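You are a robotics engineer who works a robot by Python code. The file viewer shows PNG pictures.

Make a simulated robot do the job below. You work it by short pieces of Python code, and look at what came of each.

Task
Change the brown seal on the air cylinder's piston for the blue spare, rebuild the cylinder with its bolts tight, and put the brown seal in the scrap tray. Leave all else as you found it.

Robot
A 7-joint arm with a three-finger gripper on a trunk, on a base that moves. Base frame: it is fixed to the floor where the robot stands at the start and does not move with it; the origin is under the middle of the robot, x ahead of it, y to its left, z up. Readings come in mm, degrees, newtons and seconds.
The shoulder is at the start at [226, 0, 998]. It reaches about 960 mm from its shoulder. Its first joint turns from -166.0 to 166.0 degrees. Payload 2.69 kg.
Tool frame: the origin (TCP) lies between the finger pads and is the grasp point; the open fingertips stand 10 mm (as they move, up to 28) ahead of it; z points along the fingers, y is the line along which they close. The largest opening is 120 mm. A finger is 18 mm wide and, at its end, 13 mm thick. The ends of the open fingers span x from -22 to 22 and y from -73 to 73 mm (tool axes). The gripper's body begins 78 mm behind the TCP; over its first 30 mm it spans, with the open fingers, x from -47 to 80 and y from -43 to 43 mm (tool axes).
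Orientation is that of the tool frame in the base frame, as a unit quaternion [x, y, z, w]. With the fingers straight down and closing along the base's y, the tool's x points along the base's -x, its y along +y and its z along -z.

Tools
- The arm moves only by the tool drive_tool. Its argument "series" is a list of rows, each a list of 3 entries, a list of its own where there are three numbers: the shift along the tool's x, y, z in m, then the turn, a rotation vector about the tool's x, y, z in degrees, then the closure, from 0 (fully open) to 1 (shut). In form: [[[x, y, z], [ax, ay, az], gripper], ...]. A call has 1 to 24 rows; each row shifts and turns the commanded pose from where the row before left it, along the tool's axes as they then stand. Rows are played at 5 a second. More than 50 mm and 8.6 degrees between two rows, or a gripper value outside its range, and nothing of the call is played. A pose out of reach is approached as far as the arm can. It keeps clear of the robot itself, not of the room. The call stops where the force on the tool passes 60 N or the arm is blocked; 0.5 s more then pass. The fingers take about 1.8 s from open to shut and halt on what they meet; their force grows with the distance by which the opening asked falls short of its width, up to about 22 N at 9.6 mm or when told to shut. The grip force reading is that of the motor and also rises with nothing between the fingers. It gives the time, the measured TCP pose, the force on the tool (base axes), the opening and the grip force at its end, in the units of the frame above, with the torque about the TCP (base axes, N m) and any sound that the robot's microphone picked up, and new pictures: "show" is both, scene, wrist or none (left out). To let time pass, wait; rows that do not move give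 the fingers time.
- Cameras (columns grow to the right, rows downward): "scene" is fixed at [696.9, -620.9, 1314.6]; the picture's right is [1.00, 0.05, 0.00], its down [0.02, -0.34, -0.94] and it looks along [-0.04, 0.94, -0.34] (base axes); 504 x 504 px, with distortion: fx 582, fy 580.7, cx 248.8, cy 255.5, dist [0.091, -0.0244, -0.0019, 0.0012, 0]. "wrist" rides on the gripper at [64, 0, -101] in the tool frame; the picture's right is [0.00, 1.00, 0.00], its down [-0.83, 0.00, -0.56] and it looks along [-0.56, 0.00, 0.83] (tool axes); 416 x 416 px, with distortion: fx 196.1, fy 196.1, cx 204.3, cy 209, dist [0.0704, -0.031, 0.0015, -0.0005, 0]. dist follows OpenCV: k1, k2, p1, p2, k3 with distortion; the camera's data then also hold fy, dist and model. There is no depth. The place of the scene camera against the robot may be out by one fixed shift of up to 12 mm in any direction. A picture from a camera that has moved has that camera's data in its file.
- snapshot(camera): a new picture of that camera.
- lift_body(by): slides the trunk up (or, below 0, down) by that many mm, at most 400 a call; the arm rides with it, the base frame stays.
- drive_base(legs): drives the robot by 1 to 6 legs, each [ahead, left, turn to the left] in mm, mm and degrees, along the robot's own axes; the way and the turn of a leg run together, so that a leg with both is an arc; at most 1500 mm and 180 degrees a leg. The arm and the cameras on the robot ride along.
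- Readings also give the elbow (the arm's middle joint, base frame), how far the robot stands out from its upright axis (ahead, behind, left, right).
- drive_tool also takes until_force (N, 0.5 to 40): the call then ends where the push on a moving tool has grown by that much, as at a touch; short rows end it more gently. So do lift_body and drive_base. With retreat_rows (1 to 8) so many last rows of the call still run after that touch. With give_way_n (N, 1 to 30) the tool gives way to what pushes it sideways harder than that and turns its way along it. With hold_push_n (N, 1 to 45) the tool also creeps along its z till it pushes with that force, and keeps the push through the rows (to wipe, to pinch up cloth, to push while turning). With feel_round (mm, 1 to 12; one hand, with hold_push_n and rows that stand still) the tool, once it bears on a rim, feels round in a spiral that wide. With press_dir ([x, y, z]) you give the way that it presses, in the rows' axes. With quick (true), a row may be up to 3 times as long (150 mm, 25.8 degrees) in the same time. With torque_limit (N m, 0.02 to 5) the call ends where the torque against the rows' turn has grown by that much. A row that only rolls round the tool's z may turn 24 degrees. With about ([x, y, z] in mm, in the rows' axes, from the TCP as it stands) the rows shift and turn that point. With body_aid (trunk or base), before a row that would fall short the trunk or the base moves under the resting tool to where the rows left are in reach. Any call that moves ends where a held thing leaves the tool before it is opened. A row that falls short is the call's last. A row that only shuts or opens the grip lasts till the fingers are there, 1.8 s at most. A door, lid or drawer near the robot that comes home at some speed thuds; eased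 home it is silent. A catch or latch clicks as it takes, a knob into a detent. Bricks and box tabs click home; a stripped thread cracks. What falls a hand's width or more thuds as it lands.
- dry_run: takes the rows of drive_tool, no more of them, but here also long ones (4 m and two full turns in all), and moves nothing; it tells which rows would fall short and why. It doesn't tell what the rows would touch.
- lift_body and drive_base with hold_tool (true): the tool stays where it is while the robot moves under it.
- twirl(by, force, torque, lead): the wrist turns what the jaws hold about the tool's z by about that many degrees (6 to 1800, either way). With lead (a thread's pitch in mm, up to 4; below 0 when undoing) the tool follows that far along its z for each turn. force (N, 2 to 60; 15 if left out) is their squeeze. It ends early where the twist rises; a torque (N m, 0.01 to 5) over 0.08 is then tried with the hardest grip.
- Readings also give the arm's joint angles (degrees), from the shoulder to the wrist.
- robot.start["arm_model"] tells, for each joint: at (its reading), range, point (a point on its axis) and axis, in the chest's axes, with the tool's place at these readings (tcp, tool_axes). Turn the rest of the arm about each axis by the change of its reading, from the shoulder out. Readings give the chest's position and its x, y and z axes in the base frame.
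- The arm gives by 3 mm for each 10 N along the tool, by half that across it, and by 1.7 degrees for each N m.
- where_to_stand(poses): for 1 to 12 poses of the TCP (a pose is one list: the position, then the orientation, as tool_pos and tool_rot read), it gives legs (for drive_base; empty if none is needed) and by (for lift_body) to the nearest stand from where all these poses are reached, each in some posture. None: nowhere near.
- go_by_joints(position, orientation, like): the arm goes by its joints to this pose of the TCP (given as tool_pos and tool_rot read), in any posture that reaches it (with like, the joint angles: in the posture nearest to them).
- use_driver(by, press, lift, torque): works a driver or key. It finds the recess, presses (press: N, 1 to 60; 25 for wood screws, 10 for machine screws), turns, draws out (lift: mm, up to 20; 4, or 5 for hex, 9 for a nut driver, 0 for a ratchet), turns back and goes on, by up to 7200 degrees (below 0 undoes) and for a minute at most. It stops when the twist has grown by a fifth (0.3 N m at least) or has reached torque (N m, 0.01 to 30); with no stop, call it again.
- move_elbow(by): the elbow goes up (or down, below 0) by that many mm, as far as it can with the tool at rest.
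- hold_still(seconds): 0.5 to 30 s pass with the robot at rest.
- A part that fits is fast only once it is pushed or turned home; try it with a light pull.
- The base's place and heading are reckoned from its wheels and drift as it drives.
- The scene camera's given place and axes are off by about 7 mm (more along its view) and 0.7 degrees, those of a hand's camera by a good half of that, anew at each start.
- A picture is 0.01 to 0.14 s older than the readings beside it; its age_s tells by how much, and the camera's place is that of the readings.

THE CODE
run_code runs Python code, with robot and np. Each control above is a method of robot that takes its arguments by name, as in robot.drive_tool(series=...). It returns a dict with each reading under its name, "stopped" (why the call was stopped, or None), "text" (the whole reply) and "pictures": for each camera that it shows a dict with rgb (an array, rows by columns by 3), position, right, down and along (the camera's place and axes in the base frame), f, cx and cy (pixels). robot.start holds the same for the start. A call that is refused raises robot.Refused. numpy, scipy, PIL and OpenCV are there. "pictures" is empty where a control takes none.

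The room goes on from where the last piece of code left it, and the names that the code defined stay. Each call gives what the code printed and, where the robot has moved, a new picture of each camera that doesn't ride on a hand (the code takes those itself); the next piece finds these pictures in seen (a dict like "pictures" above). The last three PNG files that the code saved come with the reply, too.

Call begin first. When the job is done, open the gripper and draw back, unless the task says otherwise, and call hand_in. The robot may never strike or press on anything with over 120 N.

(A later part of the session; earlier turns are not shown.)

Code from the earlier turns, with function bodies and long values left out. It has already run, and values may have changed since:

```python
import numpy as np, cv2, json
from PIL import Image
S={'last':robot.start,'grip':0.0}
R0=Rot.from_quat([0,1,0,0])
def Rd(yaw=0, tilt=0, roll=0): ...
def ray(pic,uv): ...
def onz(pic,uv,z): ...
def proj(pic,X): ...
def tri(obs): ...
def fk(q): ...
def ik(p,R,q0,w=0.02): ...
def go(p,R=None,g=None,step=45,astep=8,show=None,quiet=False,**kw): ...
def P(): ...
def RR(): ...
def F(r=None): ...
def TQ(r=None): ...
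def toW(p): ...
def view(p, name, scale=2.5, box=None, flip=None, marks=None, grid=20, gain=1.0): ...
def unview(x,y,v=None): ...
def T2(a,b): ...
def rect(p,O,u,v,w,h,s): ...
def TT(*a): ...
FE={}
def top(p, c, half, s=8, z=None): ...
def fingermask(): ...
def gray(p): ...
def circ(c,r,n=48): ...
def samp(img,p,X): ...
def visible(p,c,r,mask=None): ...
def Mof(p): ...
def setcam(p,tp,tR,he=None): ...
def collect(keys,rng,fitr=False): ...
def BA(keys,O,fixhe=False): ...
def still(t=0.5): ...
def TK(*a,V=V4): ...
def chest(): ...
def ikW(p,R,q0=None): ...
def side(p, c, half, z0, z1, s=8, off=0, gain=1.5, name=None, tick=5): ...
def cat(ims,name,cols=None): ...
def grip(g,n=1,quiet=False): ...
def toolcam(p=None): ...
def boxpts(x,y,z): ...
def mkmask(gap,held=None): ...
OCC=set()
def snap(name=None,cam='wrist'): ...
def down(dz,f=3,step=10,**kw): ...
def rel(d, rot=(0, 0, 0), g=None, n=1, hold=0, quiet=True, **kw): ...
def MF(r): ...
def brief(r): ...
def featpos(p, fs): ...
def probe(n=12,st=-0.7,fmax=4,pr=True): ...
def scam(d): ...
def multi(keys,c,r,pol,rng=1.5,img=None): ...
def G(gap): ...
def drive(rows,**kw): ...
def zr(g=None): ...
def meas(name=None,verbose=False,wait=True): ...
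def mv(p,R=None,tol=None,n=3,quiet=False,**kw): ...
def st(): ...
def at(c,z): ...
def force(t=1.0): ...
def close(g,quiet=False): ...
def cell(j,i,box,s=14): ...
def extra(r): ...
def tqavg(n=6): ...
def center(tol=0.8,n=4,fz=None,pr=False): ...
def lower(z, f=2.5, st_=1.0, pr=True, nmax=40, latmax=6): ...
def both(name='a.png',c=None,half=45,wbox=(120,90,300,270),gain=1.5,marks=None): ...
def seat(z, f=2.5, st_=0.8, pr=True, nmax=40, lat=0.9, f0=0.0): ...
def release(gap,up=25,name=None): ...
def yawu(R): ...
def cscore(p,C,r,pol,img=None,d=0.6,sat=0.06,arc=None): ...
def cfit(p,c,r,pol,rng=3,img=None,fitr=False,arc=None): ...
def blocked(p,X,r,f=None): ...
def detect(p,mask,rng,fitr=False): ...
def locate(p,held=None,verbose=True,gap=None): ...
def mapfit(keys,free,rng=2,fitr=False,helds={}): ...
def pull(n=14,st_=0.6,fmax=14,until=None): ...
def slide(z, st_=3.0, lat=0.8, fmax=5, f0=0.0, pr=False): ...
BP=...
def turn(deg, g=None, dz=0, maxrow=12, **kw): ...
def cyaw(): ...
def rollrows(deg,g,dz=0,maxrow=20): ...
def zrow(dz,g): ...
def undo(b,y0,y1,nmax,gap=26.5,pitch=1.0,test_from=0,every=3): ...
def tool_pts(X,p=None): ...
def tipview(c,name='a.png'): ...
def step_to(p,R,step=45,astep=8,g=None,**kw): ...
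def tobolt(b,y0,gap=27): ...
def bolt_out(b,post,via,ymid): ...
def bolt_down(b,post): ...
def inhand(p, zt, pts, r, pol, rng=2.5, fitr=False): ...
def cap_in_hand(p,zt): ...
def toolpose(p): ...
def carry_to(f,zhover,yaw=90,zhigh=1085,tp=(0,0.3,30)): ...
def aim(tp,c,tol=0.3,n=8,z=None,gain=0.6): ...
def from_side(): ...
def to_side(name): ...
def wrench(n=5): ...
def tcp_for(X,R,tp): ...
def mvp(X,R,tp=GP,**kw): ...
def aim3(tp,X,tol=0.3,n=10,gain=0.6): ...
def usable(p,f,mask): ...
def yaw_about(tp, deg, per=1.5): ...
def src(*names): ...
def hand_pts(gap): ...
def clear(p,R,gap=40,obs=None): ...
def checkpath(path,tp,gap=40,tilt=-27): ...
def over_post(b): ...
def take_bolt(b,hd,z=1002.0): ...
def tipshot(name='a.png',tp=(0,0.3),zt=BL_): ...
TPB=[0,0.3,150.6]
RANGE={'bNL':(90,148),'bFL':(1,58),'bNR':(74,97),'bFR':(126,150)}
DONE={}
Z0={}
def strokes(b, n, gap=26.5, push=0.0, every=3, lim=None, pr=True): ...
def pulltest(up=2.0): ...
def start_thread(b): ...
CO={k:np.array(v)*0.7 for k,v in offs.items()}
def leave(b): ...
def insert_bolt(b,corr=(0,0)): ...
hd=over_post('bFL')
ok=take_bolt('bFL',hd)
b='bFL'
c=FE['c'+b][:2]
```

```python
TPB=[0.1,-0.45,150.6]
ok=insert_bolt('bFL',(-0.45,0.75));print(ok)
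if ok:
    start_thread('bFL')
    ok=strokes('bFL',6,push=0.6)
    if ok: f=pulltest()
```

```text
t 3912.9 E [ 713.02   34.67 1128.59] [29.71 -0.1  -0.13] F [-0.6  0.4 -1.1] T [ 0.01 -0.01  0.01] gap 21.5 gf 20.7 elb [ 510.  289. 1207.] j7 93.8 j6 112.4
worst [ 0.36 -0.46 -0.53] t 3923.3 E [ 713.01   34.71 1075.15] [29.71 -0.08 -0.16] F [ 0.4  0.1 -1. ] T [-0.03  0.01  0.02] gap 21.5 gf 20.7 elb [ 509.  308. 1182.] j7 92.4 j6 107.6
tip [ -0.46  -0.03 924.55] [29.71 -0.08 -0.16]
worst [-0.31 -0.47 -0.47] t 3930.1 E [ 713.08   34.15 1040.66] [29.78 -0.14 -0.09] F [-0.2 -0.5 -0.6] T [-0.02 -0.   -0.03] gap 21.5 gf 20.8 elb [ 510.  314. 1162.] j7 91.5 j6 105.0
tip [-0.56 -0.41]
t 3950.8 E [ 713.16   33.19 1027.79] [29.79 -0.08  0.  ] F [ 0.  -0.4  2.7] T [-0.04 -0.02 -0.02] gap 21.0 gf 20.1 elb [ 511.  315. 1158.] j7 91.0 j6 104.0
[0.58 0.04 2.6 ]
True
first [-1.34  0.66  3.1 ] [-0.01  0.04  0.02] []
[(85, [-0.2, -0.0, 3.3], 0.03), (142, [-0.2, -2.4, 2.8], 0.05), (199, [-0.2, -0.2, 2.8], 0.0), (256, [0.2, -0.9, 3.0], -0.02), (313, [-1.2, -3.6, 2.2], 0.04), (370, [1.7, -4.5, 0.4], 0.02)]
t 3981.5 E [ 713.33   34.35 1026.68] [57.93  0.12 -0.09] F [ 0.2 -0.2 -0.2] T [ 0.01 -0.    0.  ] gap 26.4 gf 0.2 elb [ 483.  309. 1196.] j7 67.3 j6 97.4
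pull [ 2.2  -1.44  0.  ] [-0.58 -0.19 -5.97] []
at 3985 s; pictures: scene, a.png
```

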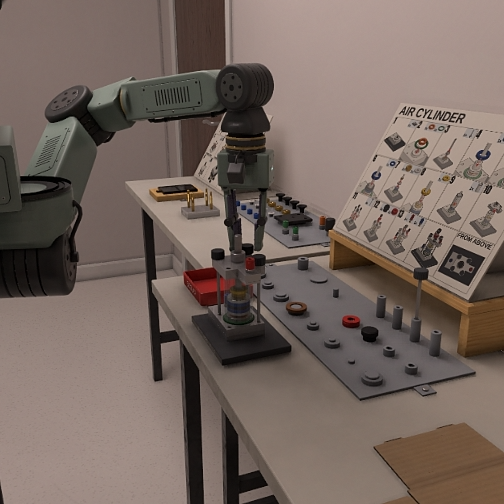

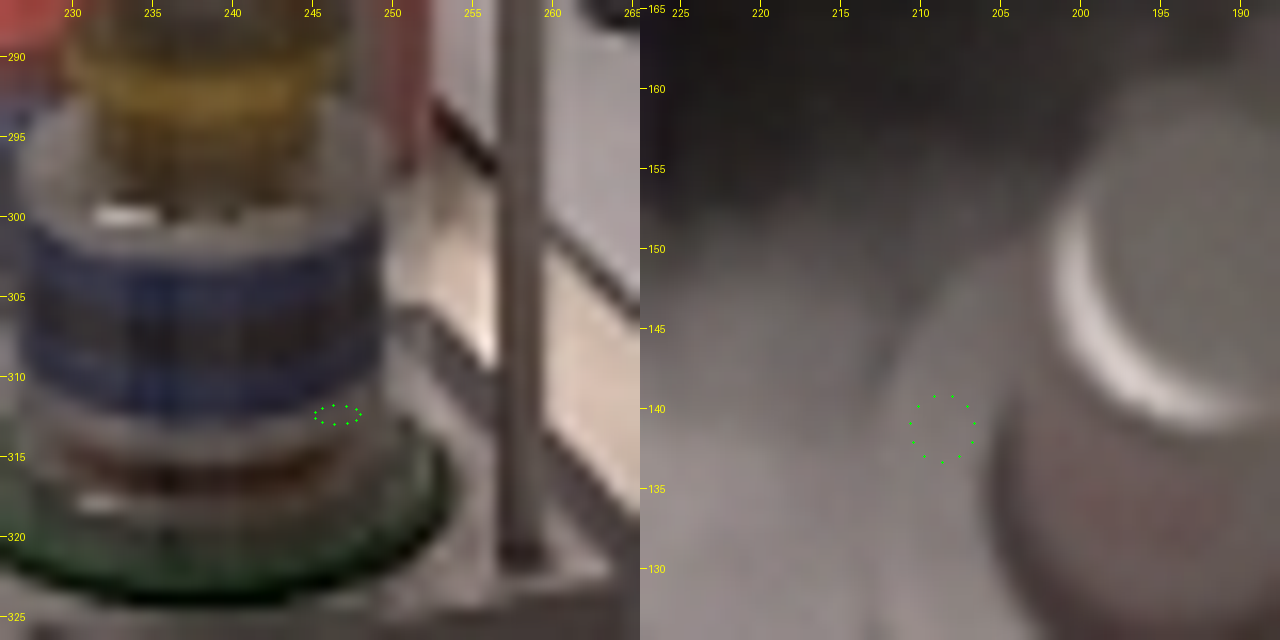

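```python
ok=strokes('bFL',16);assert ok
leave('bFL')
mv([790,-30,1085],Rd(90),quiet=True)
hd=over_post('bNR')
assert np.hypot(*(hd-FE['P3'])[:2])<3.3
ok=take_bolt('bNR',hd);assert ok
mv([880,-115,1085],Rd(90),step=15,quiet=True)
mv([780,-105,1130],Rd(88),step=20,quiet=True)
mv([720,-100,1140],Rd(86),step=20,quiet=True)
tipshot('b.png')
mv([663,-88,1144],Rd(86),step=15,quiet=True)
b='bNR';c=FE['c'+b][:2];OCC.add('c'+b)
mv(at(c,1144),Rd(86),step=8,tol=0.4,quiet=True);meas(verbose=True)
TPB=[0,0.3,150.6]
aim(TPB,c,z=1141.5,n=5);meas(verbose=True);st()
tipshot()
```

```text
[(427, [2.8, -1.3, 1.9], 0.0), (484, [1.7, -4.7, 0.1], 0.03), (541, [-1.8, -3.4, 0.2], 0.02), (598, [1.6, -4.5, 0.0], 0.04), (655, [2.8, -2.7, 0.1], 0.02), (712, [1.8, -3.0, 0.7], -0.01), (769, [0.3, -1.1, 0.4], -0.04), (826, [1.6, -4.0, -0.3], 0.04), (883, [-0.1, -0.5, -0.0], 0.04), (940, [-1.4, -3.0, 0.5], 0.0), (997, [-1.2, -3.1, 0.0], 0.04), (1054, [-0.6, -3.8, -0.0], 0.04), (1111, [1.0, -4.5, 0.1], 0.02), (1168, [-1.7, -3.3, 1.8], 0.0), (1225, [0.0, -1.1, 0.3], -0.01), (1282, [-1.3, -3.5, 0.6], -0.01)]
t 4047.5 E [ 713.02   34.11 1024.53] [57.81  0.25 -0.31] F [-0.3  0.3  0.2] T [-0.   -0.01  0.05] gap 26.4 gf 0.1 elb [ 479.  310. 1194.] j7 67.4 j6 97.1
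loc [ 955.57 -114.65 1022.32] [89.99 -0.11  0.1 ] corr [ 0.68  0.72 -0.1 ] [('F', 0.2), ('G', 0.12), ('H', 0.13), ('N', 0.14), ('O', 0.13)]
head [  0.3  -0.1 977.5] 10.75 0.6888443257907946
t 4066.0 E [ 955.42 -114.33 1001.62] [90.32  0.19 -0.03] F [ 0.3 -0.2  0.2] T [0.02 0.04 0.02] gap 30.1 gf 0.0 elb [ 689.  123. 1169.] j7 42.9 j6 98.9
t 4069.4 P [ 955.7 -115.1 1000.6] ypr [89.8  0.2 -0.1] F [-0.1  0.  -0.2] T [-0.    0.02  0.05] gap 21.4 gf 20.8 elb [ 690.  120. 1168.] j [-26, 112, 87, 71, 70, 99, 44]  
[ 0.24  0.28 -0.06]
worst [-0.26 -0.49 -0.43] t 4083.0 E [ 954.96 -115.2  1050.59] [89.75  0.25 -0.01] F [ 0.  -0.3 -0.7] T [ 0.02 -0.03 -0.02] gap 21.4 gf 20.4 elb [ 684.  105. 1189.] j7 45.5 j6 103.4
loc [ 663.55  -19.94 1142.61] [86.08  0.19  0.24] corr [-0.15  0.45  0.05] [('fit', 0.06)]
aim err [-0.28  0.22] z 990.2 it 4 nf 1 [86.14  0.23  0.27]
loc [ 662.51  -19.72 1140.85] [86.14  0.23  0.27] corr [ 0.07 -0.    0.01] [('fit', 0.01)]
t 4101.7 E [ 662.51  -19.72 1140.85] [86.14  0.23  0.27] F [-0.1  0.4 -0.4] T [ 0.03 -0.02  0.  ] gap 21.4 gf 20.0 elb [ 544.  277. 1205.] j7 21.5 j6 114.7
at 4102 s; pictures: scene, b.png, a.png
```

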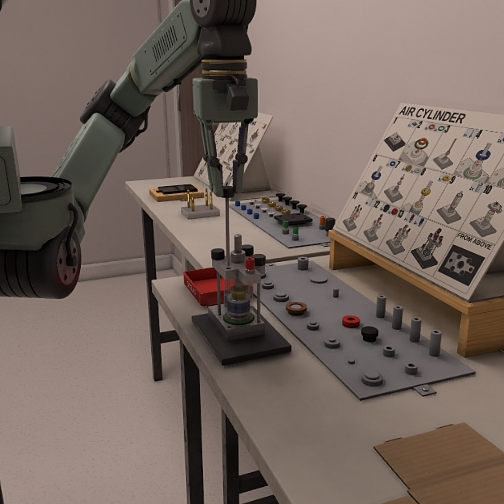

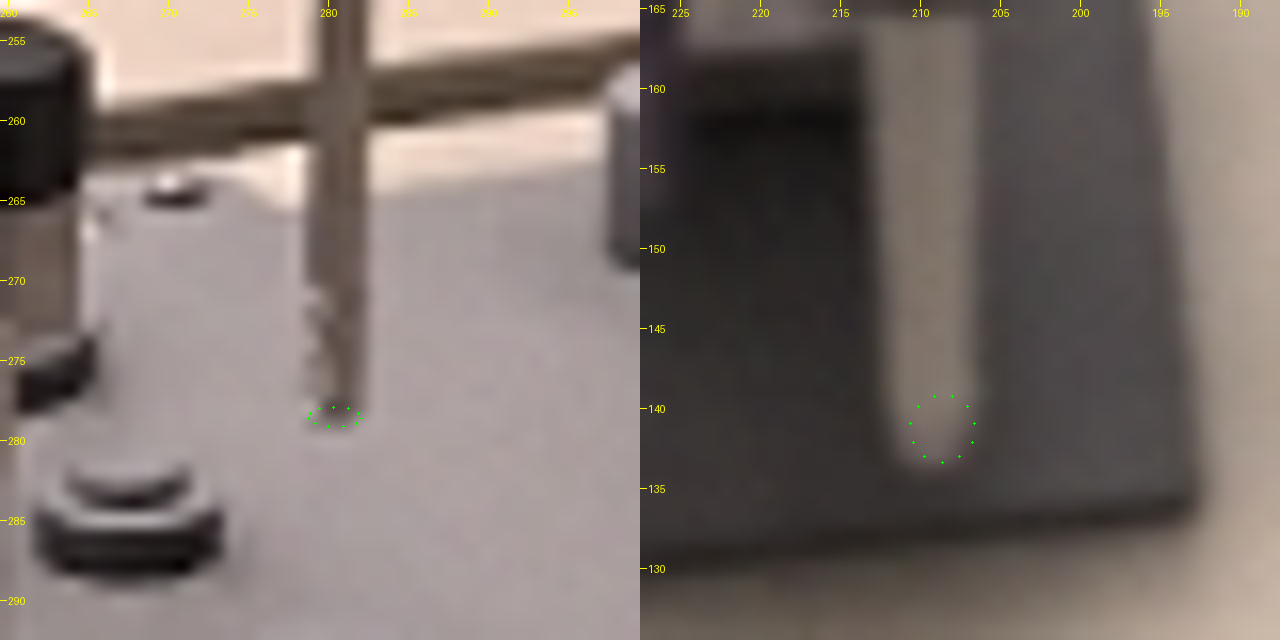

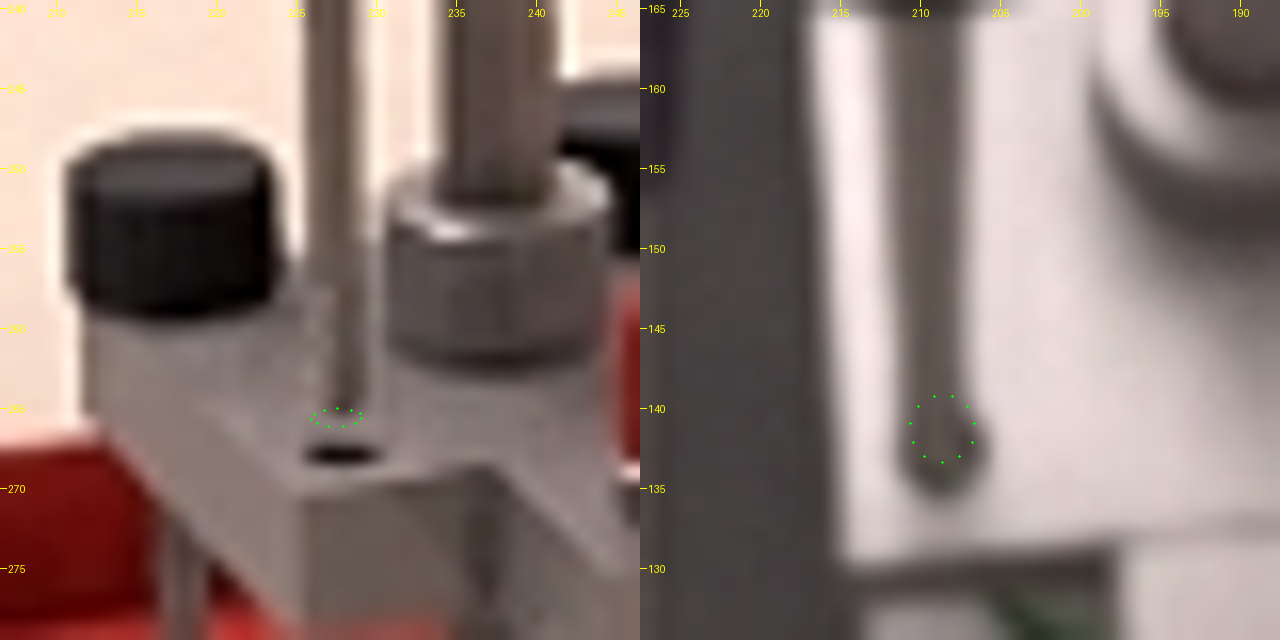

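```python
TPB=[0.2,0.9,150.6]
ok=insert_bolt('bNR',(0.55,-0.5));print(ok)
if ok:
    start_thread('bNR')
    ok=strokes('bNR',15,push=0.6,every=5)
    if ok: f=pulltest()
```

```text
t 4113.3 E [ 662.9   -20.64 1128.13] [86.17  0.2   0.25] F [-0.2  0.4 -0.8] T [-0.03 -0.02  0.02] gap 21.4 gf 20.8 elb [ 543.  277. 1198.] j7 21.1 j6 113.6
worst [-0.36  0.46 -0.44] t 4123.7 E [ 662.74  -20.55 1076.97] [86.14  0.21  0.26] F [-0.1 -0.3 -0.4] T [-0.03  0.02 -0.02] gap 21.4 gf 20.3 elb [ 544.  289. 1170.] j7 19.8 j6 109.6
tip [ -0.26  -0.8  926.37] [86.14  0.21  0.26]
worst [ 0.34  0.51 -0.46] t 4131.4 E [ 663.48  -18.97 1039.42] [86.11  0.11  0.23] F [ 0.1 -0.4 -0.5] T [ 0.   -0.02  0.  ] gap 21.4 gf 21.0 elb [ 540.  299. 1161.] j7 20.7 j6 105.1
tip [0.23 0.7 ]
t 4152.2 E [ 662.94  -19.24 1027.52] [86.07  0.15  0.23] F [-0.3  0.1  2.7] T [-0.01 -0.01 -0.02] gap 21.4 gf 20.8 elb [ 536.  305. 1154.] j7 20.4 j6 104.1
[ 0.15 -0.01  2.54]
True
first [ 0.38 -0.23  3.13] [-0.03 -0.01  0.04] []
[(35, [3.4, -0.9, 0.1], 0.04), (58, [3.2, -1.4, 1.4], 0.04), (81, [3.6, -2.5, 0.3], 0.01), (104, [4.8, 1.5, 0.3], 0.03), (127, [-0.5, -3.2, -0.2], 0.02), (150, [-0.5, -3.2, 2.9], 0.04), (173, [-0.3, -0.9, -0.1], 0.02), (196, [2.1, -0.2, 3.0], 0.02), (219, [0.6, -0.0, 3.1], 0.02), (242, [0.6, -0.5, 0.4], -0.01), (265, [0.2, -0.0, 0.5], 0.03), (288, [0.1, -0.1, 1.2], 0.02), (311, [-0.1, -3.2, 0.6], 0.03), (334, [0.2, -0.0, 0.1], 0.01), (357, [1.9, 2.4, 0.0], 0.0)]
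t 4213.3 E [ 662.81  -19.99 1026.75] [97.11  0.17 -0.21] F [-0.2  0.   0.1] T [0.01 0.02 0.04] gap 26.5 gf 0.0 elb [ 513.  301. 1188.] j7 13.7 j6 98.3
pull [ 1.94 -0.73  0.04] [-0.41 -0.1  -5.93] []
at 4218 s; pictures: scene, a.png
```

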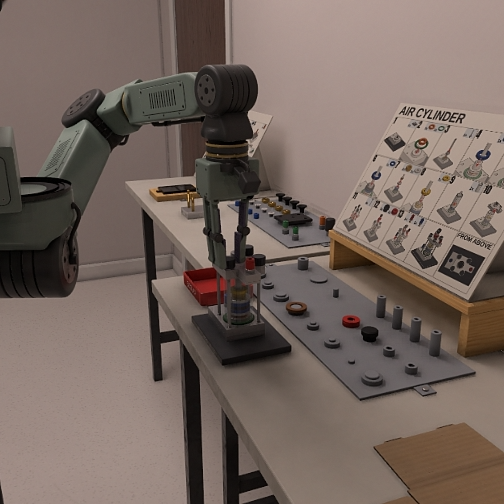

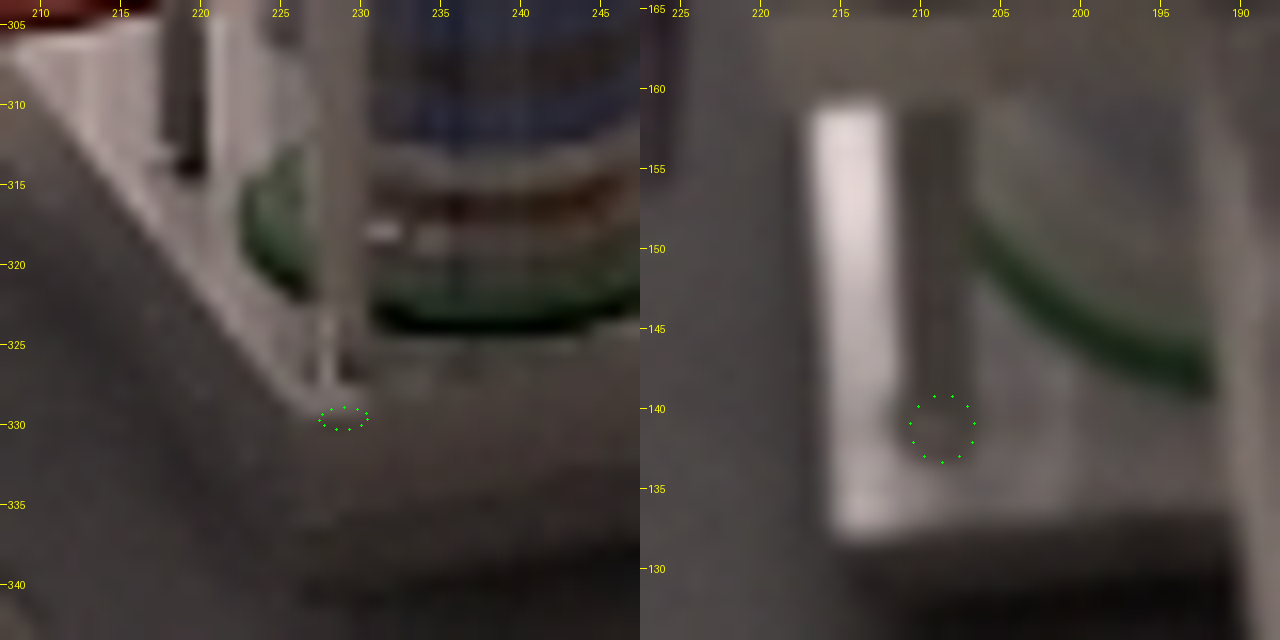

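```python
ok=strokes('bNR',41,every=5)
print(DONE,Z0)
```

```text
[(380, [-0.6, -3.2, 0.3], -0.02), (403, [0.6, 0.2, 0.2], -0.03), (426, [0.3, -0.3, 2.8], 0.07), (449, [-0.0, -0.2, -0.1], -0.02), (472, [3.1, -1.6, 0.0], 0.0), (495, [-0.0, 0.0, 0.4], -0.03), (518, [0.2, -0.1, -0.2], 0.01), (541, [2.5, -0.9, 0.6], 0.01), (564, [-0.1, -0.0, 0.2], 0.02), (587, [-0.3, 0.5, 0.3], 0.05), (610, [0.8, 0.4, 0.5], 0.02), (633, [0.6, 1.2, 0.1], -0.01), (656, [0.3, 0.0, -0.3], -0.04), (679, [-0.4, -0.1, -0.0], 0.01), (702, [0.3, -0.0, 0.2], -0.02), (725, [4.2, -0.2, 0.1], 0.03), (748, [3.0, 2.4, 0.5], 0.01), (771, [2.6, -0.4, -0.2], 0.0), (794, [-0.5, -0.3, -0.3], -0.01), (817, [2.4, -1.0, 0.0], 0.02), (840, [2.6, -0.4, 0.0], 0.03), (863, [-0.4, 0.4, 0.4], 0.02), (886, [-0.8, -0.5, -0.1], -0.03), (909, [-0.1, 0.0, -0.3], -0.01), (932, [-0.3, -0.1, 0.5], -0.03), (955, [-0.6, -0.4, 0.2], -0.05), (978, [1.7, -3.3, 0.2], 0.06), (1001, [1.2, 2.8, 0.1], -0.01), (1024, [-0.4, -0.3, -0.4], -0.05), (1047, [3.7, -1.5, 0.5], 0.03), (1070, [1.5, 2.5, 0.3], 0.01), (1093, [4.4, 0.6, 0.0], 0.01), (1116, [3.6, -1.0, 0.2], 0.05), (1139, [4.5, 1.9, 0.6], -0.02), (1162, [-0.7, -0.6, -0.0], -0.03), (1185, [0.2, -0.0, 3.0], -0.02), (1208, [2.9, -1.2, -0.1], 0.03), (1231, [3.7, -1.8, 0.3], 0.01), (1254, [0.0, -0.7, 0.0], -0.03), (1277, [0.1, -0.5, 0.6], 0.0), (1300, [1.1, -1.0, -0.2], -0.03)]
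t 4357.0 E [ 663.06  -19.14 1024.57] [97.01  0.06 -0.18] F [-0.2  0.1 -0.1] T [0.   0.   0.01] gap 25.5 gf 0.0 elb [ 512.  304. 1182.] j7 13.6 j6 98.5
{'bNL': np.float64(1305.6723442775747), 'bFR': np.float64(1308.1772580207025), 'bFL': np.float64(1282.782843458232), 'bNR': np.float64(1300.0931326138525)} {'bNL': np.float64(1027.0019223535073), 'bFR': np.float64(1027.1330502864525), 'bFL': np.float64(1027.856622989701), 'bNR': np.float64(1027.5495566693796)}
at 4357 s; pictures: scene
```

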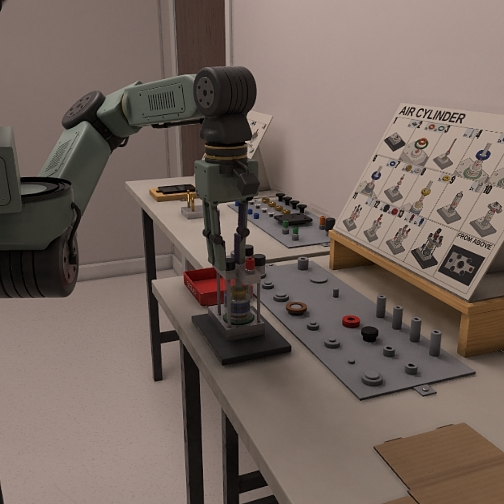

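```python
def snug(b,nmax=10,tmax=0.12,step=4.0,gap=26.5):
    lo,hi=RANGE[b];d=hi-lo;go_=G(gap);c=np.array(BP[b])[:2]+CO[b];n=int(np.ceil(d/step));s=d/n
    for i in range(nmax):
        S['grip']=1.0;drive([zr(1)]);center(tol=1.2,n=2,fz=0.3);log=[];done=False;k=0
        for k in range(1,n+1):
            r=drive(rollrows(-s,1,-s/360)+[zr(1)]*1);t=float(TQ(r)[2]);DONE[b]+=s;log.append(round(t,2))
            if extra(r): print(extra(r));done=True;break
            if t>tmax-0.02:
                f,tt=tqavg(4);log.append(('avg',round(float(tt[2]),3)))
                if tt[2]>tmax: done=True;break
        f,tt=tqavg(3);print(int(DONE[b]),log,'end',np.round(f,1),round(float(tt[2]),3),S['last']['finger_gap'])
        S['grip']=go_;drive([zr(go_)]+rollrows(s*k,go_)+[zr(go_)]*2);meas(wait=False)
        if done: return True
        e=S['E'][0][:2]-c;a=np.degrees((S['E'][1]*Rd(hi).inv()).magnitude())
        if np.hypot(*e)>0.7 or a>0.5 or abs(S['E'][0][2]-1023.0)>1.0: mv(at(c,1023.0),Rd(hi),quiet=True)
        if tt[2]>0.075: return None
    return False
print(snug('bNR',9));st()
```

```text
1323 [0.03, 0.01, 0.0, 0.02, 0.02, 0.04] end [-0.4 -0.2 -0.1] 0.013 21.5
1346 [0.07, 0.08, 0.07, 0.04, 0.04, 0.04] end [0.  0.2 0.1] 0.013 20.9
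1369 [0.07, 0.05, 0.02, 0.02, 0.07, 0.04] end [-0.6 -0.4 -0.1] 0.023 21.2
1392 [0.05, 0.06, 0.04, 0.08, 0.09, 0.06] end [-1.7 -3.6 -0.1] 0.03 21.2
1415 [0.02, 0.06, 0.14, ('avg', 0.05), 0.15, ('avg', 0.055), 0.07, 0.12, ('avg', 0.037)] end [-1.7 -0.2 -2.8] 0.027 21.3
1438 [0.11, ('avg', 0.04), 0.1, ('avg', 0.038), 0.09, 0.11, ('avg', 0.057), 0.14, ('avg', 0.04), 0.15, ('avg', 0.007)] end [ 3.3 -0.8  0.2] 0.007 20.8
1461 [0.14, ('avg', 0.035), 0.11, ('avg', 0.053), 0.09, 0.15, ('avg', 0.055), 0.07, 0.17, ('avg', 0.052)] end [-1.5  0.2 -3.3] 0.013 20.8
1484 [0.18, ('avg', 0.06), 0.11, ('avg', 0.045), 0.14, ('avg', 0.06), 0.17, ('avg', 0.043), 0.21, ('avg', 0.06), 0.16, ('avg', 0.068)] end [ 0.1 -0.1  3.4] 0.037 21.2
1507 [-0.03, 0.13, ('avg', 0.077), 0.03, 0.17, ('avg', 0.062), 0.18, ('avg', 0.063), 0.21, ('avg', 0.068)] end [-1.4 -0.1 -3.4] 0.06 21.0
False
t 4467.1 E [ 662.45  -19.6  1023.87] [96.65  0.11  0.08] F [ 0.  -0.2 -0.5] T [0.05 0.01 0.01] gap 27.0 gf 0.0 elb [ 511.  302. 1183.] j7 13.4 j6 98.8
at 4467 s; pictures: scene
```

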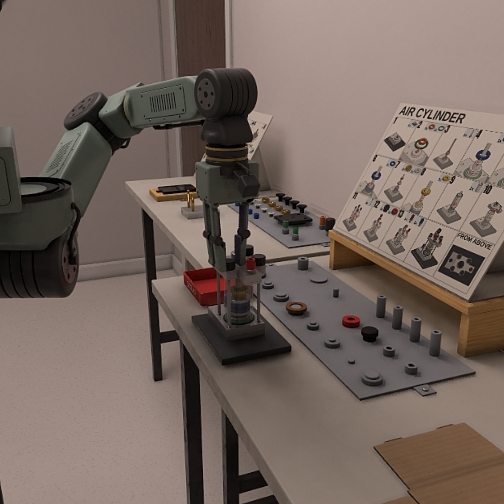

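```python
def tstroke(b,step=4.0,gap=26.5,tstop=0.30,zt=1023.0):
    lo,hi=RANGE[b];d=hi-lo;go_=G(gap);c=np.array(BP[b])[:2]+CO[b];n=int(np.ceil(d/step));s=d/n
    S['grip']=1.0;drive([zr(1)]);center(tol=1.5,n=2,fz=0.3);log=[];k=0;flag=None
    for k in range(1,n+1):
        r=drive(rollrows(-s,1,0)+[zr(1)]*1);t=float(TQ(r)[2]);DONE[b]+=s;log.append(round(t,2))
        if extra(r): print(extra(r));flag='sound';break
        if t>tstop: flag='torque';break
    print(b,int(DONE[b]),log,'mean %.3f'%np.mean(log),np.round(MF(r),1),S['last']['finger_gap'],flag)
    S['grip']=go_;drive([zr(go_)]+rollrows(s*k,go_)+[zr(go_)]*2);meas(wait=False)
    e=S['E'][0][:2]-c;a=np.degrees((S['E'][1]*Rd(hi).inv()).magnitude())
    if np.hypot(*e)>0.7 or a>0.5 or abs(S['E'][0][2]-zt)>1.0: mv(at(c,zt),Rd(hi),quiet=True)
    return log,flag
HP=[]
for i in range(3):
    HP.append(S['pic'])
    lg,fl=tstroke('bNR')
    if fl or np.mean(lg)>0.25: break
HP.append(S['pic'])
cat([view(p,None,11,(190,158,230,205),gain=4.0,grid=0) for p in HP],'a.png')
```

```text
bNR 1530 [0.21, 0.23, 0.09, 0.19, 0.17, 0.09] mean 0.163 [ 0.3  1.4 -0.2] 21.1 None
bNR 1553 [0.16, 0.19, 0.2, 0.24, 0.22, 0.24] mean 0.208 [-1.9 -3.4 -0.1] 20.8 None
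bNR 1576 [0.13, 0.17, 0.09, 0.07, 0.1, 0.18] mean 0.123 [-3.4  0.4 -1.1] 20.6 None
at 4494 s; pictures: scene, a.png
```

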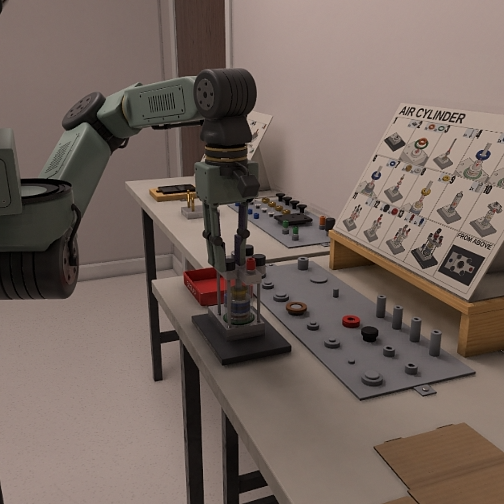

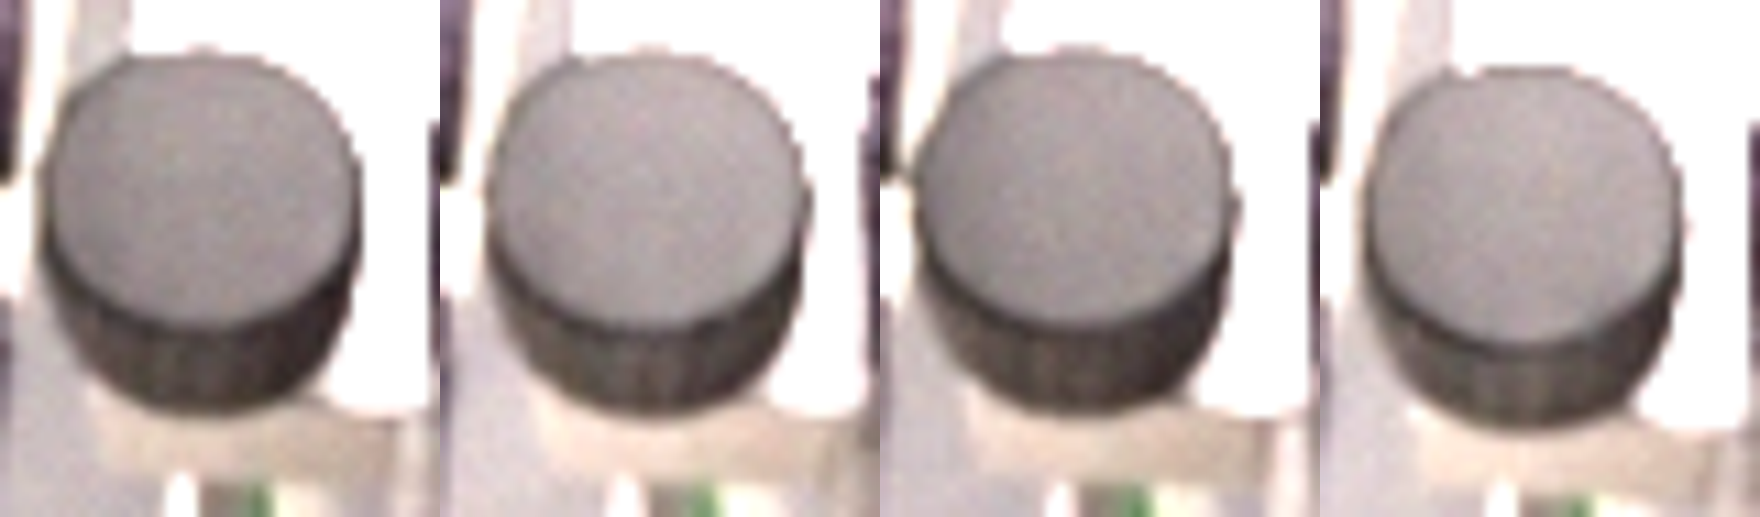

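```python
def strip(nf=3):
    ps=[snap(None) for i in range(nf)];p=ps[0];img=np.mean([q['rgb'].astype(np.float32).mean(2) for q in ps],0).astype(np.float32)
    q={a:p[a] for a in('f','fy','cx','cy','dist','rgb')};setcam(q,np.zeros(3),R0)
    o,_=inhand(p,24.8,[(0,0.3)],10.8,(-1,'far'));x0,y0=o[0,:2]
    A=np.radians(np.arange(-50,50.1,0.5));out=[]
    for z in np.arange(28,35.1,1.0):
        X=R0.apply(np.stack([x0+10.8*np.cos(A),y0+10.8*np.sin(A),z+0*A],1));uv=proj(q,X).astype(np.float32)
        out.append(cv2.remap(img,uv[None,:,0],uv[None,:,1],cv2.INTER_CUBIC)[0])
    s=np.mean(out,0);from scipy.ndimage import gaussian_filter1d as gf
    return s-gf(s,14)
def track(b,n=8,s=2.5,name='a.png'):
    lo,hi=RANGE[b];S['grip']=1.0;drive([zr(1)]);center(tol=1.5,n=2,fz=0.3);rows=[strip()];log=[]
    for k in range(n):
        r=drive(rollrows(-s,1,0)+[zr(1)]);log.append(round(float(TQ(r)[2]),2));DONE[b]+=s;rows.append(strip())
        if extra(r): print(extra(r))
    print(log);go_=G(26.5);S['grip']=go_;drive([zr(go_)]+rollrows(s*n,go_)+[zr(go_)]*2);meas(wait=False)
    M_=np.array(rows);im=np.clip(128+M_/M_.std()*50,0,255).astype(np.uint8)
    im=Image.fromarray(im).resize((im.shape[1]*4,im.shape[0]*40),Image.NEAREST)
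    if name: im.save(name)
    return M_
M1=track('bNR')
```

```text
[0.11, 0.1, 0.16, 0.13, 0.08, 0.08, 0.14, 0.14]
at 4503 s; pictures: scene, a.png
```

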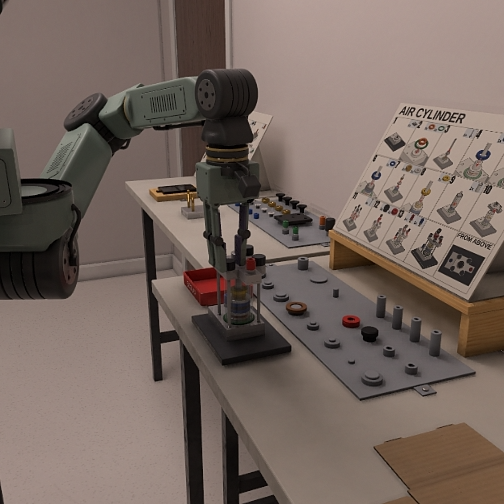

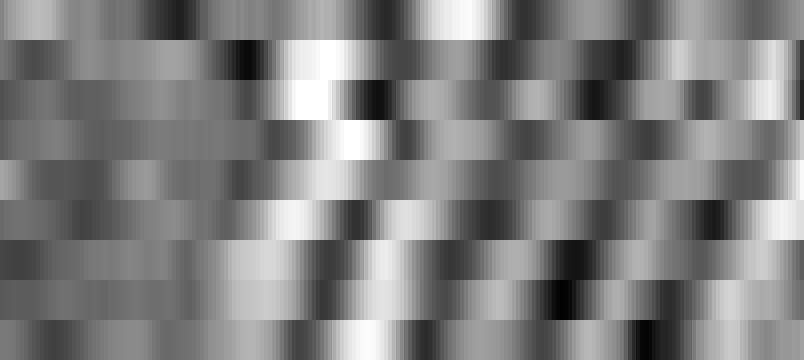

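```python
def phase(s):
    A=np.arange(-50,50.1,0.5);w=np.exp(-((A-12)/22)**2);z=np.sum(s*w*np.exp(2j*np.pi*A/15));return np.degrees(np.angle(z))/24,abs(z)/w.sum()
print([np.round(phase(s),1).tolist() for s in M1])
def brisk(b,n=2,s=11,lim=0.35):
    lo,hi=RANGE[b];S['grip']=1.0;drive([zr(1)]);center(tol=1.5,n=2,fz=0.3);ph=[phase(strip())];log=[];meas(wait=False);y0=cyaw()
    for k in range(n):
        r=drive(rollrows(-s,1,0),torque_limit=lim);log.append((round(float(TQ(r)[2]),2),r['stopped'],extra(r)));DONE[b]+=s;drive([zr(1)]*2);ph.append(phase(strip()))
    meas(wait=False);y1=cyaw()
    sl=[round(((a[0]-b_[0])+1.5)%15-1.5,1) for a,b_ in zip(ph,ph[1:])]
    print(b,int(DONE[b]),'turned',round(y0-y1,1),'slip',sl,'amp',[round(a[1],1) for a in ph],log)
    go_=G(26.5);S['grip']=go_;drive([zr(go_)]+rollrows(hi-y1,go_)+[zr(go_)]*2);meas(wait=False)
    c=np.array(BP[b])[:2]+CO[b];e=S['E'][0][:2]-c;a=np.degrees((S['E'][1]*Rd(hi).inv()).magnitude())
    if np.hypot(*e)>0.7 or a>0.5 or abs(S['E'][0][2]-1023)>1.0: mv(at(c,1023),Rd(hi),quiet=True)
    return sl
for i in range(3): brisk('bNR')
```

```text
[[7.2, 0.4], [5.4, 0.3], [3.0, 0.4], [-7.0, 0.4], [4.9, 0.3], [2.2, 0.4], [-1.2, 0.5], [-2.7, 0.5], [-5.0, 0.4]]
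bNR 1618 turned 21.9 slip [np.float64(2.8), np.float64(11.0)] amp [np.float64(0.4), np.float64(0.3), np.float64(0.4)] [(0.17, None, []), (0.13, None, [])]
bNR 1640 turned 21.6 slip [np.float64(12.4), np.float64(12.0)] amp [np.float64(0.4), np.float64(0.3), np.float64(0.4)] [(0.12, None, []), (0.11, None, [])]
bNR 1662 turned 21.6 slip [np.float64(-0.2), np.float64(8.5)] amp [np.float64(0.4), np.float64(0.4), np.float64(0.3)] [(0.15, None, []), (0.07, None, [])]
at 4525 s; pictures: scene
```

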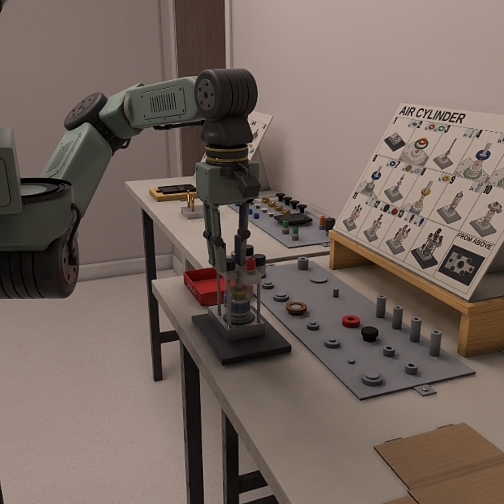

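```python
from scipy.ndimage import gaussian_filter1d as gf
def wphase(b,nf=5):
    meas();ps=[S['pic']]+[snap(None) for i in range(nf-1)];p=S['pic'];img=np.mean([q['rgb'].astype(np.float32).mean(2) for q in ps],0).astype(np.float32)
    c0=at(np.array(BP[b])[:2]+CO[b],998.3);d=p['position'][:2]-c0[:2];d/=np.linalg.norm(d);a0=np.degrees(np.arctan2(d[1],d[0]));t=np.array([-d[1],d[0],0])
    # centre across the view from the silhouette's two sides
    ys=np.arange(-15,15.01,0.1);prof=0
    for k in (-2,-1,0,1,2):
        uv=proj(p,c0+np.r_[d,0]*k+np.outer(ys,t)).astype(np.float32);prof=prof+cv2.remap(img,uv[None,:,0],uv[None,:,1],cv2.INTER_CUBIC)[0]
    g=np.abs(np.gradient(gf(prof,3)));L=ys[np.where(abs(ys+10.9)<1.6,g,0).argmax()];R_=ys[np.where(abs(ys-10.9)<1.6,g,0).argmax()]
    c=c0+t*(L+R_)/2;A=a0+np.arange(-45,45.1,0.5);out=[]
    for z in np.arange(988.5,995.6,1.0):
        X=at(c,z)+10.8*np.stack([np.cos(np.radians(A)),np.sin(np.radians(A)),0*A],1);uv=proj(p,X).astype(np.float32)
        out.append(cv2.remap(img,uv[None,:,0],uv[None,:,1],cv2.INTER_CUBIC)[0])
    s=np.mean(out,0);s=s-gf(s,14);w=np.exp(-((A-a0)/25)**2);z=np.sum(s*w*np.exp(2j*np.pi*A/15))
    return round(float(np.degrees(np.angle(z))/24),1),round(float(abs(z)/w.sum()),2),round(float(L),1),round(float(R_),1)
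def faststroke(b,d=None,lim=0.4):
    lo,hi=RANGE[b];d=d or min(hi-lo,24);S['grip']=1.0;drive([zr(1)]);center(tol=1.5,n=1,fz=0.3)
    r=drive(rollrows(-d,1,0,maxrow=12),torque_limit=lim);t=round(float(TQ(r)[2]),2);DONE[b]+=d
    if r['stopped'] or extra(r): print(r['stopped'],extra(r))
    meas(wait=False);y1=cyaw()
    go_=G(26.5);S['grip']=go_;drive([zr(go_)]+rollrows(hi-y1,go_)+[zr(go_)]*2);meas(wait=False)
    c=np.array(BP[b])[:2]+CO[b];e=S['E'][0][:2]-c;a=np.degrees((S['E'][1]*Rd(hi).inv()).magnitude())
    if np.hypot(*e)>0.7 or a>0.5 or abs(S['E'][0][2]-1023)>1.0: mv(at(c,1023),Rd(hi),quiet=True)
    return t
print(wphase('bNR'))
for i in range(5): t=faststroke('bNR',20);print(int(DONE['bNR']),t,wphase('bNR'))
```

```text
(7.0, 0.43, -12.0, 9.7)
1682 0.07 (-1.8, 0.39, -12.2, 12.5)
1702 0.08 (4.6, 0.35, -12.3, 9.5)
1722 0.05 (-4.5, 0.42, -12.4, 12.4)
1742 0.17 (1.8, 0.4, -12.1, 9.5)
1762 0.13 (1.3, 0.44, -12.0, 9.7)
at 4551 s; pictures: scene
```

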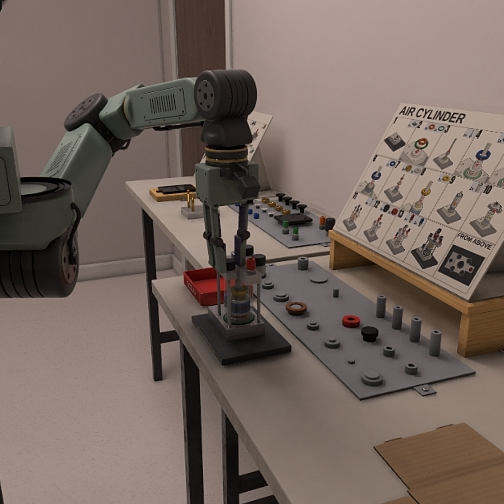

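```python
def hphase(nf=4):
    ps=[snap(None) for i in range(nf)];p=ps[0];img=np.mean([q['rgb'].astype(np.float32).mean(2) for q in ps],0).astype(np.float32)
    q={a:p[a] for a in('f','fy','cx','cy','dist','rgb')};setcam(q,np.zeros(3),R0)
    A=np.arange(-45,45.1,0.5);out=[]
    for z in np.arange(28,35.1,1.0):
        X=R0.apply(np.stack([10.8*np.cos(np.radians(A)),0.3+10.8*np.sin(np.radians(A)),z+0*A],1));uv=proj(q,X).astype(np.float32)
        out.append(cv2.remap(img,uv[None,:,0],uv[None,:,1],cv2.INTER_CUBIC)[0])
    s=np.mean(out,0);s=s-gf(s,14);w=np.exp(-(A/25)**2);z=np.sum(s*w*np.exp(2j*np.pi*A/15))
    return float(np.degrees(np.angle(z))/24),float(abs(z)/w.sum())
TRUE={}
def logstroke(b,s=7.0):
    lo,hi=RANGE[b];n=int((hi-lo+1)//s);S['grip']=1.0;drive([zr(1)]);center(tol=1.5,n=2,fz=0.3);ph=hphase();log=[];TRUE.setdefault(b,DONE[b])
    for k in range(n):
        r=drive(rollrows(-s,1,-s/360 if DONE[b]<1450 else 0),torque_limit=0.4);t=float(TQ(r)[2]);DONE[b]+=s
        if r['stopped'] or extra(r): print(r['stopped'],extra(r))
        drive([zr(1)]);p2=hphase();sl=((ph[0]-p2[0])+4)%15-4;ph=p2;TRUE[b]+=s-sl;log.append('%.2f/%.1f'%(t,sl))
    print(b,int(DONE[b]),'true',int(TRUE[b]),'amp %.2f'%ph[1],' '.join(log))
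    meas(wait=False);y1=cyaw();go_=G(26.5);S['grip']=go_;drive([zr(go_)]+rollrows(hi-y1,go_)+[zr(go_)]*2);meas(wait=False)
    c=np.array(BP[b])[:2]+CO[b];e=S['E'][0][:2]-c;a=np.degrees((S['E'][1]*Rd(hi).inv()).magnitude())
    if np.hypot(*e)>0.7 or a>0.5 or abs(S['E'][0][2]-1023)>1.0: mv(at(c,1023),Rd(hi),quiet=True)
def goto_bolt(b):
    lo,hi=RANGE[b];c=np.array(BP[b])[:2]+CO[b];ym=(lo+hi)/2
    mv(at(c,1082),Rd(ym),g=G(26.5),tol=0.6,quiet=True)
    mv(at(c,1050),Rd(ym),step=10,until_force=3,tol=0.5,quiet=True)
    mv(at(c,1038),Rd(ym),step=5,until_force=3,tol=0.4,quiet=True)
    mv(at(c,1023.2),Rd(ym),step=4,until_force=3,quiet=True)
    mv(at(c,1023.2),Rd(hi),astep=10,tol=0.5)
leave('bNR');goto_bolt('bFL')
for i in range(5): logstroke('bFL')
```

```text
t 4575.3 E [ 713.52   34.52 1022.4 ] [57.85 -0.12  0.03] F [0.2 0.1 0.1] T [-0.03  0.   -0.03] gap 26.0 gf 0.0 elb [ 490.  309. 1186.] j7 66.9 j6 98.4
bFL 1338 true 1331 amp 0.46 0.02/2.5 0.08/1.7 0.08/0.7 0.06/0.2 0.05/-0.0 0.06/1.0 0.08/0.2 0.09/1.2
bFL 1394 true 1385 amp 0.35 0.12/0.4 0.10/-0.2 0.13/-0.0 0.14/0.6 0.08/1.0 0.13/0.4 0.12/-0.2 0.16/-0.1
bFL 1450 true 1418 amp 0.46 0.14/4.2 0.06/2.1 0.11/2.0 0.19/2.9 0.15/3.3 0.16/6.1 0.17/2.6 0.20/0.3
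bFL 1506 true 1446 amp 0.43 0.15/5.3 0.13/6.2 0.08/7.5 0.16/5.3 0.18/1.8 0.20/0.1 0.18/1.0 0.14/-0.0
bFL 1562 true 1462 amp 0.49 0.14/4.9 0.12/7.5 0.13/6.0 0.12/7.1 0.23/2.5 0.21/0.2 0.09/5.2 0.15/7.0
at 4633 s; pictures: scene
```

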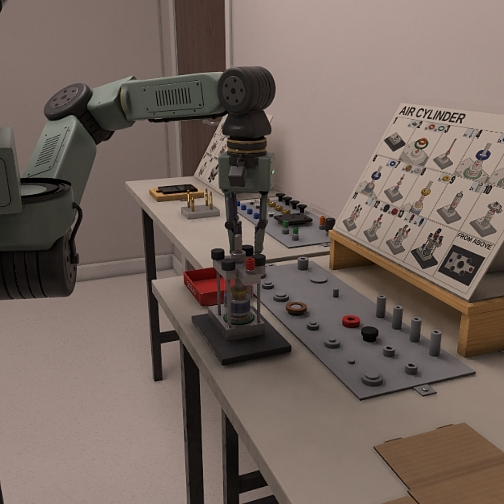

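```python
leave('bFL');goto_bolt('bNL')
for i in range(7):
    logstroke('bNL')
    if TRUE['bNL']>1448: break
```

```text
t 4656.0 E [ 661.03   31.89 1023.02] [148.02  -0.1    0.24] F [-0.2  0.3  0.2] T [0.   0.01 0.  ] gap 25.9 gf 0.0 elb [ 448.  315. 1192.] j7 -25.9 j6 96.7
bNL 1361 true 1361 amp 0.22 0.00/0.4 0.04/-0.8 0.03/-0.0 0.01/-0.0 -0.05/0.3 -0.01/-0.5 0.01/0.1 0.03/0.6
bNL 1417 true 1416 amp 0.27 0.04/-0.4 0.04/-0.1 -0.01/0.0 -0.01/-0.4 0.01/1.0 0.02/-0.1 0.04/0.6 0.04/0.5
bNL 1473 true 1471 amp 0.26 0.07/0.4 0.08/-0.4 0.07/0.2 0.06/-0.0 0.10/-0.0 0.15/1.2 0.15/-0.2 0.11/0.3
at 4693 s; pictures: scene
```

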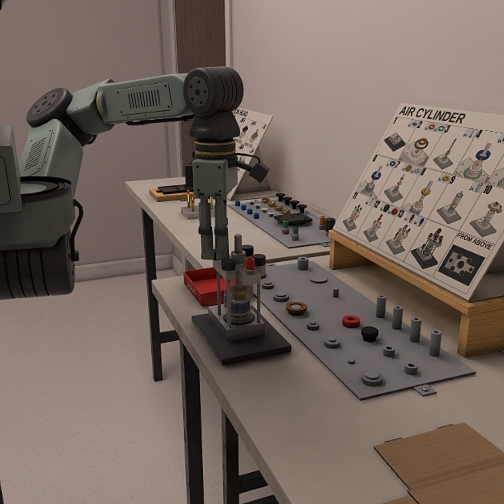

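```python
for i in range(3): logstroke('bNL')
```

```text
bNL 1529 true 1517 amp 0.22 0.15/0.5 0.16/1.1 0.05/-0.5 0.03/2.6 0.14/2.7 0.21/0.9 0.19/2.5 0.18/0.1
bNL 1585 true 1539 amp 0.37 0.17/4.8 0.11/7.2 0.07/7.1 0.21/5.6 0.22/1.1 0.20/1.5 0.20/0.3 0.15/6.4
bNL 1641 true 1547 amp 0.28 0.15/6.4 0.18/6.2 0.23/5.1 0.29/2.1 0.11/5.8 0.17/8.2 0.11/6.8 0.19/7.2
at 4727 s; pictures: scene
```

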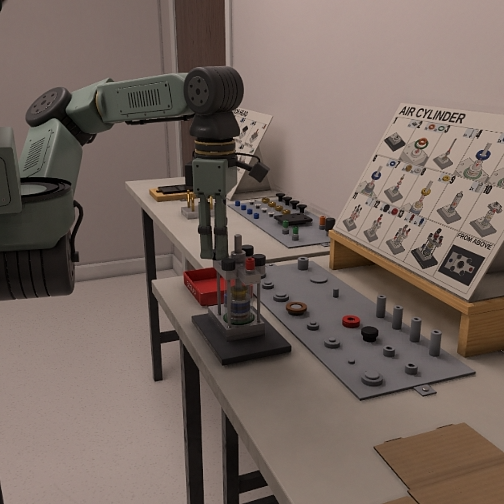

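```python
leave('bNL');goto_bolt('bFR')
for i in range(12): logstroke('bFR',s=8.0)
```

```text
t 4751.8 E [ 713.96  -18.19 1023.43] [149.97  -0.23  -0.02] F [-0.4  0.   0. ] T [-0.    0.04  0.  ] gap 26.1 gf 0.1 elb [ 536.  289. 1187.] j7 -34.4 j6 98.3
bFR 1332 true 1332 amp 0.41 0.02/-0.7 0.03/0.1 0.03/0.4
bFR 1356 true 1355 amp 0.47 0.03/0.7 0.03/-0.7 0.03/0.7
bFR 1380 true 1379 amp 0.50 0.04/0.0 0.07/-0.2 0.11/0.6
bFR 1404 true 1403 amp 0.33 0.07/0.3 0.07/-0.5 0.10/0.4
bFR 1428 true 1424 amp 0.37 0.09/1.0 -0.02/0.8 0.12/0.5
bFR 1452 true 1447 amp 0.41 0.16/0.8 0.14/-0.3 0.15/0.6
bFR 1476 true 1472 amp 0.54 0.16/-0.7 0.14/2.4 0.18/-2.3
bFR 1500 true 1479 amp 0.47 0.11/7.6 0.17/7.2 0.20/1.7
bFR 1524 true 1479 amp 0.41 0.14/7.6 0.10/7.8 0.13/8.4
bFR 1548 true 1480 amp 0.41 0.14/7.0 0.04/9.1 0.13/7.0
bFR 1572 true 1482 amp 0.56 0.04/6.2 0.07/8.5 0.10/7.5
bFR 1596 true 1497 amp 0.31 0.15/1.4 0.18/1.8 0.08/6.3
at 4837 s; pictures: scene
```

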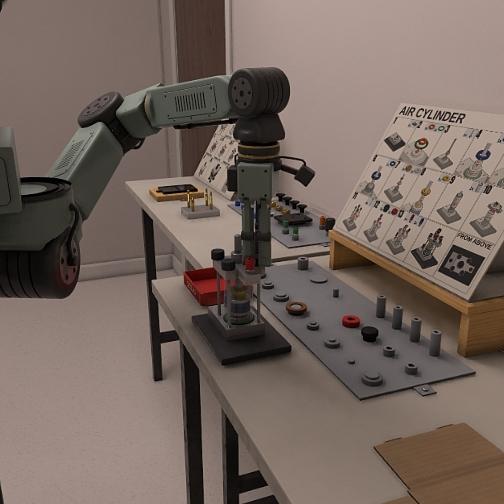

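```python
for i in range(3): logstroke('bFR',s=8.0)
leave('bFR');goto_bolt('bNR');TRUE['bNR']=0
for i in range(5): logstroke('bNR',s=7.7)
leave('bNR');goto_bolt('bFL')
logstroke('bFL')
leave('bFL')
```

```text
bFR 1620 true 1499 amp 0.40 0.11/6.7 0.20/8.0 0.14/7.1
bFR 1644 true 1503 amp 0.41 0.10/6.7 0.19/8.4 0.19/4.5
bFR 1668 true 1506 amp 0.44 0.12/7.7 0.17/7.0 0.28/6.3
t 4879.7 E [ 662.9   -19.27 1022.56] [97.18  0.08  0.04] F [-0.2 -0.5 -0. ] T [ 0.    0.01 -0.03] gap 26.2 gf 0.0 elb [ 527.  302. 1168.] j7 10.8 j6 101.3
bNR 1785 true 2 amp 0.52 0.15/5.4 0.14/7.7 0.10/7.6
bNR 1808 true 4 amp 0.52 0.21/5.2 0.16/7.6 0.20/8.0
bNR 1831 true 6 amp 0.45 0.19/6.5 0.11/6.6 0.18/8.1
bNR 1854 true 8 amp 0.45 0.20/6.6 0.15/6.5 0.11/8.4
bNR 1877 true 7 amp 0.40 0.19/8.5 0.12/6.8 0.11/8.1
t 4939.8 E [ 713.15   33.15 1023.49] [57.94  0.14  0.07] F [ 0.2 -0.1  0.4] T [ 0.03 -0.02  0.03] gap 26.0 gf 0.1 elb [ 491.  310. 1182.] j7 65.6 j6 99.1
bFL 1618 true 1475 amp 0.29 0.12/1.2 0.11/3.6 0.17/3.9 0.25/5.5 0.16/7.6 0.19/7.0 0.11/6.5 0.24/7.6
at 4955 s; pictures: scene
```

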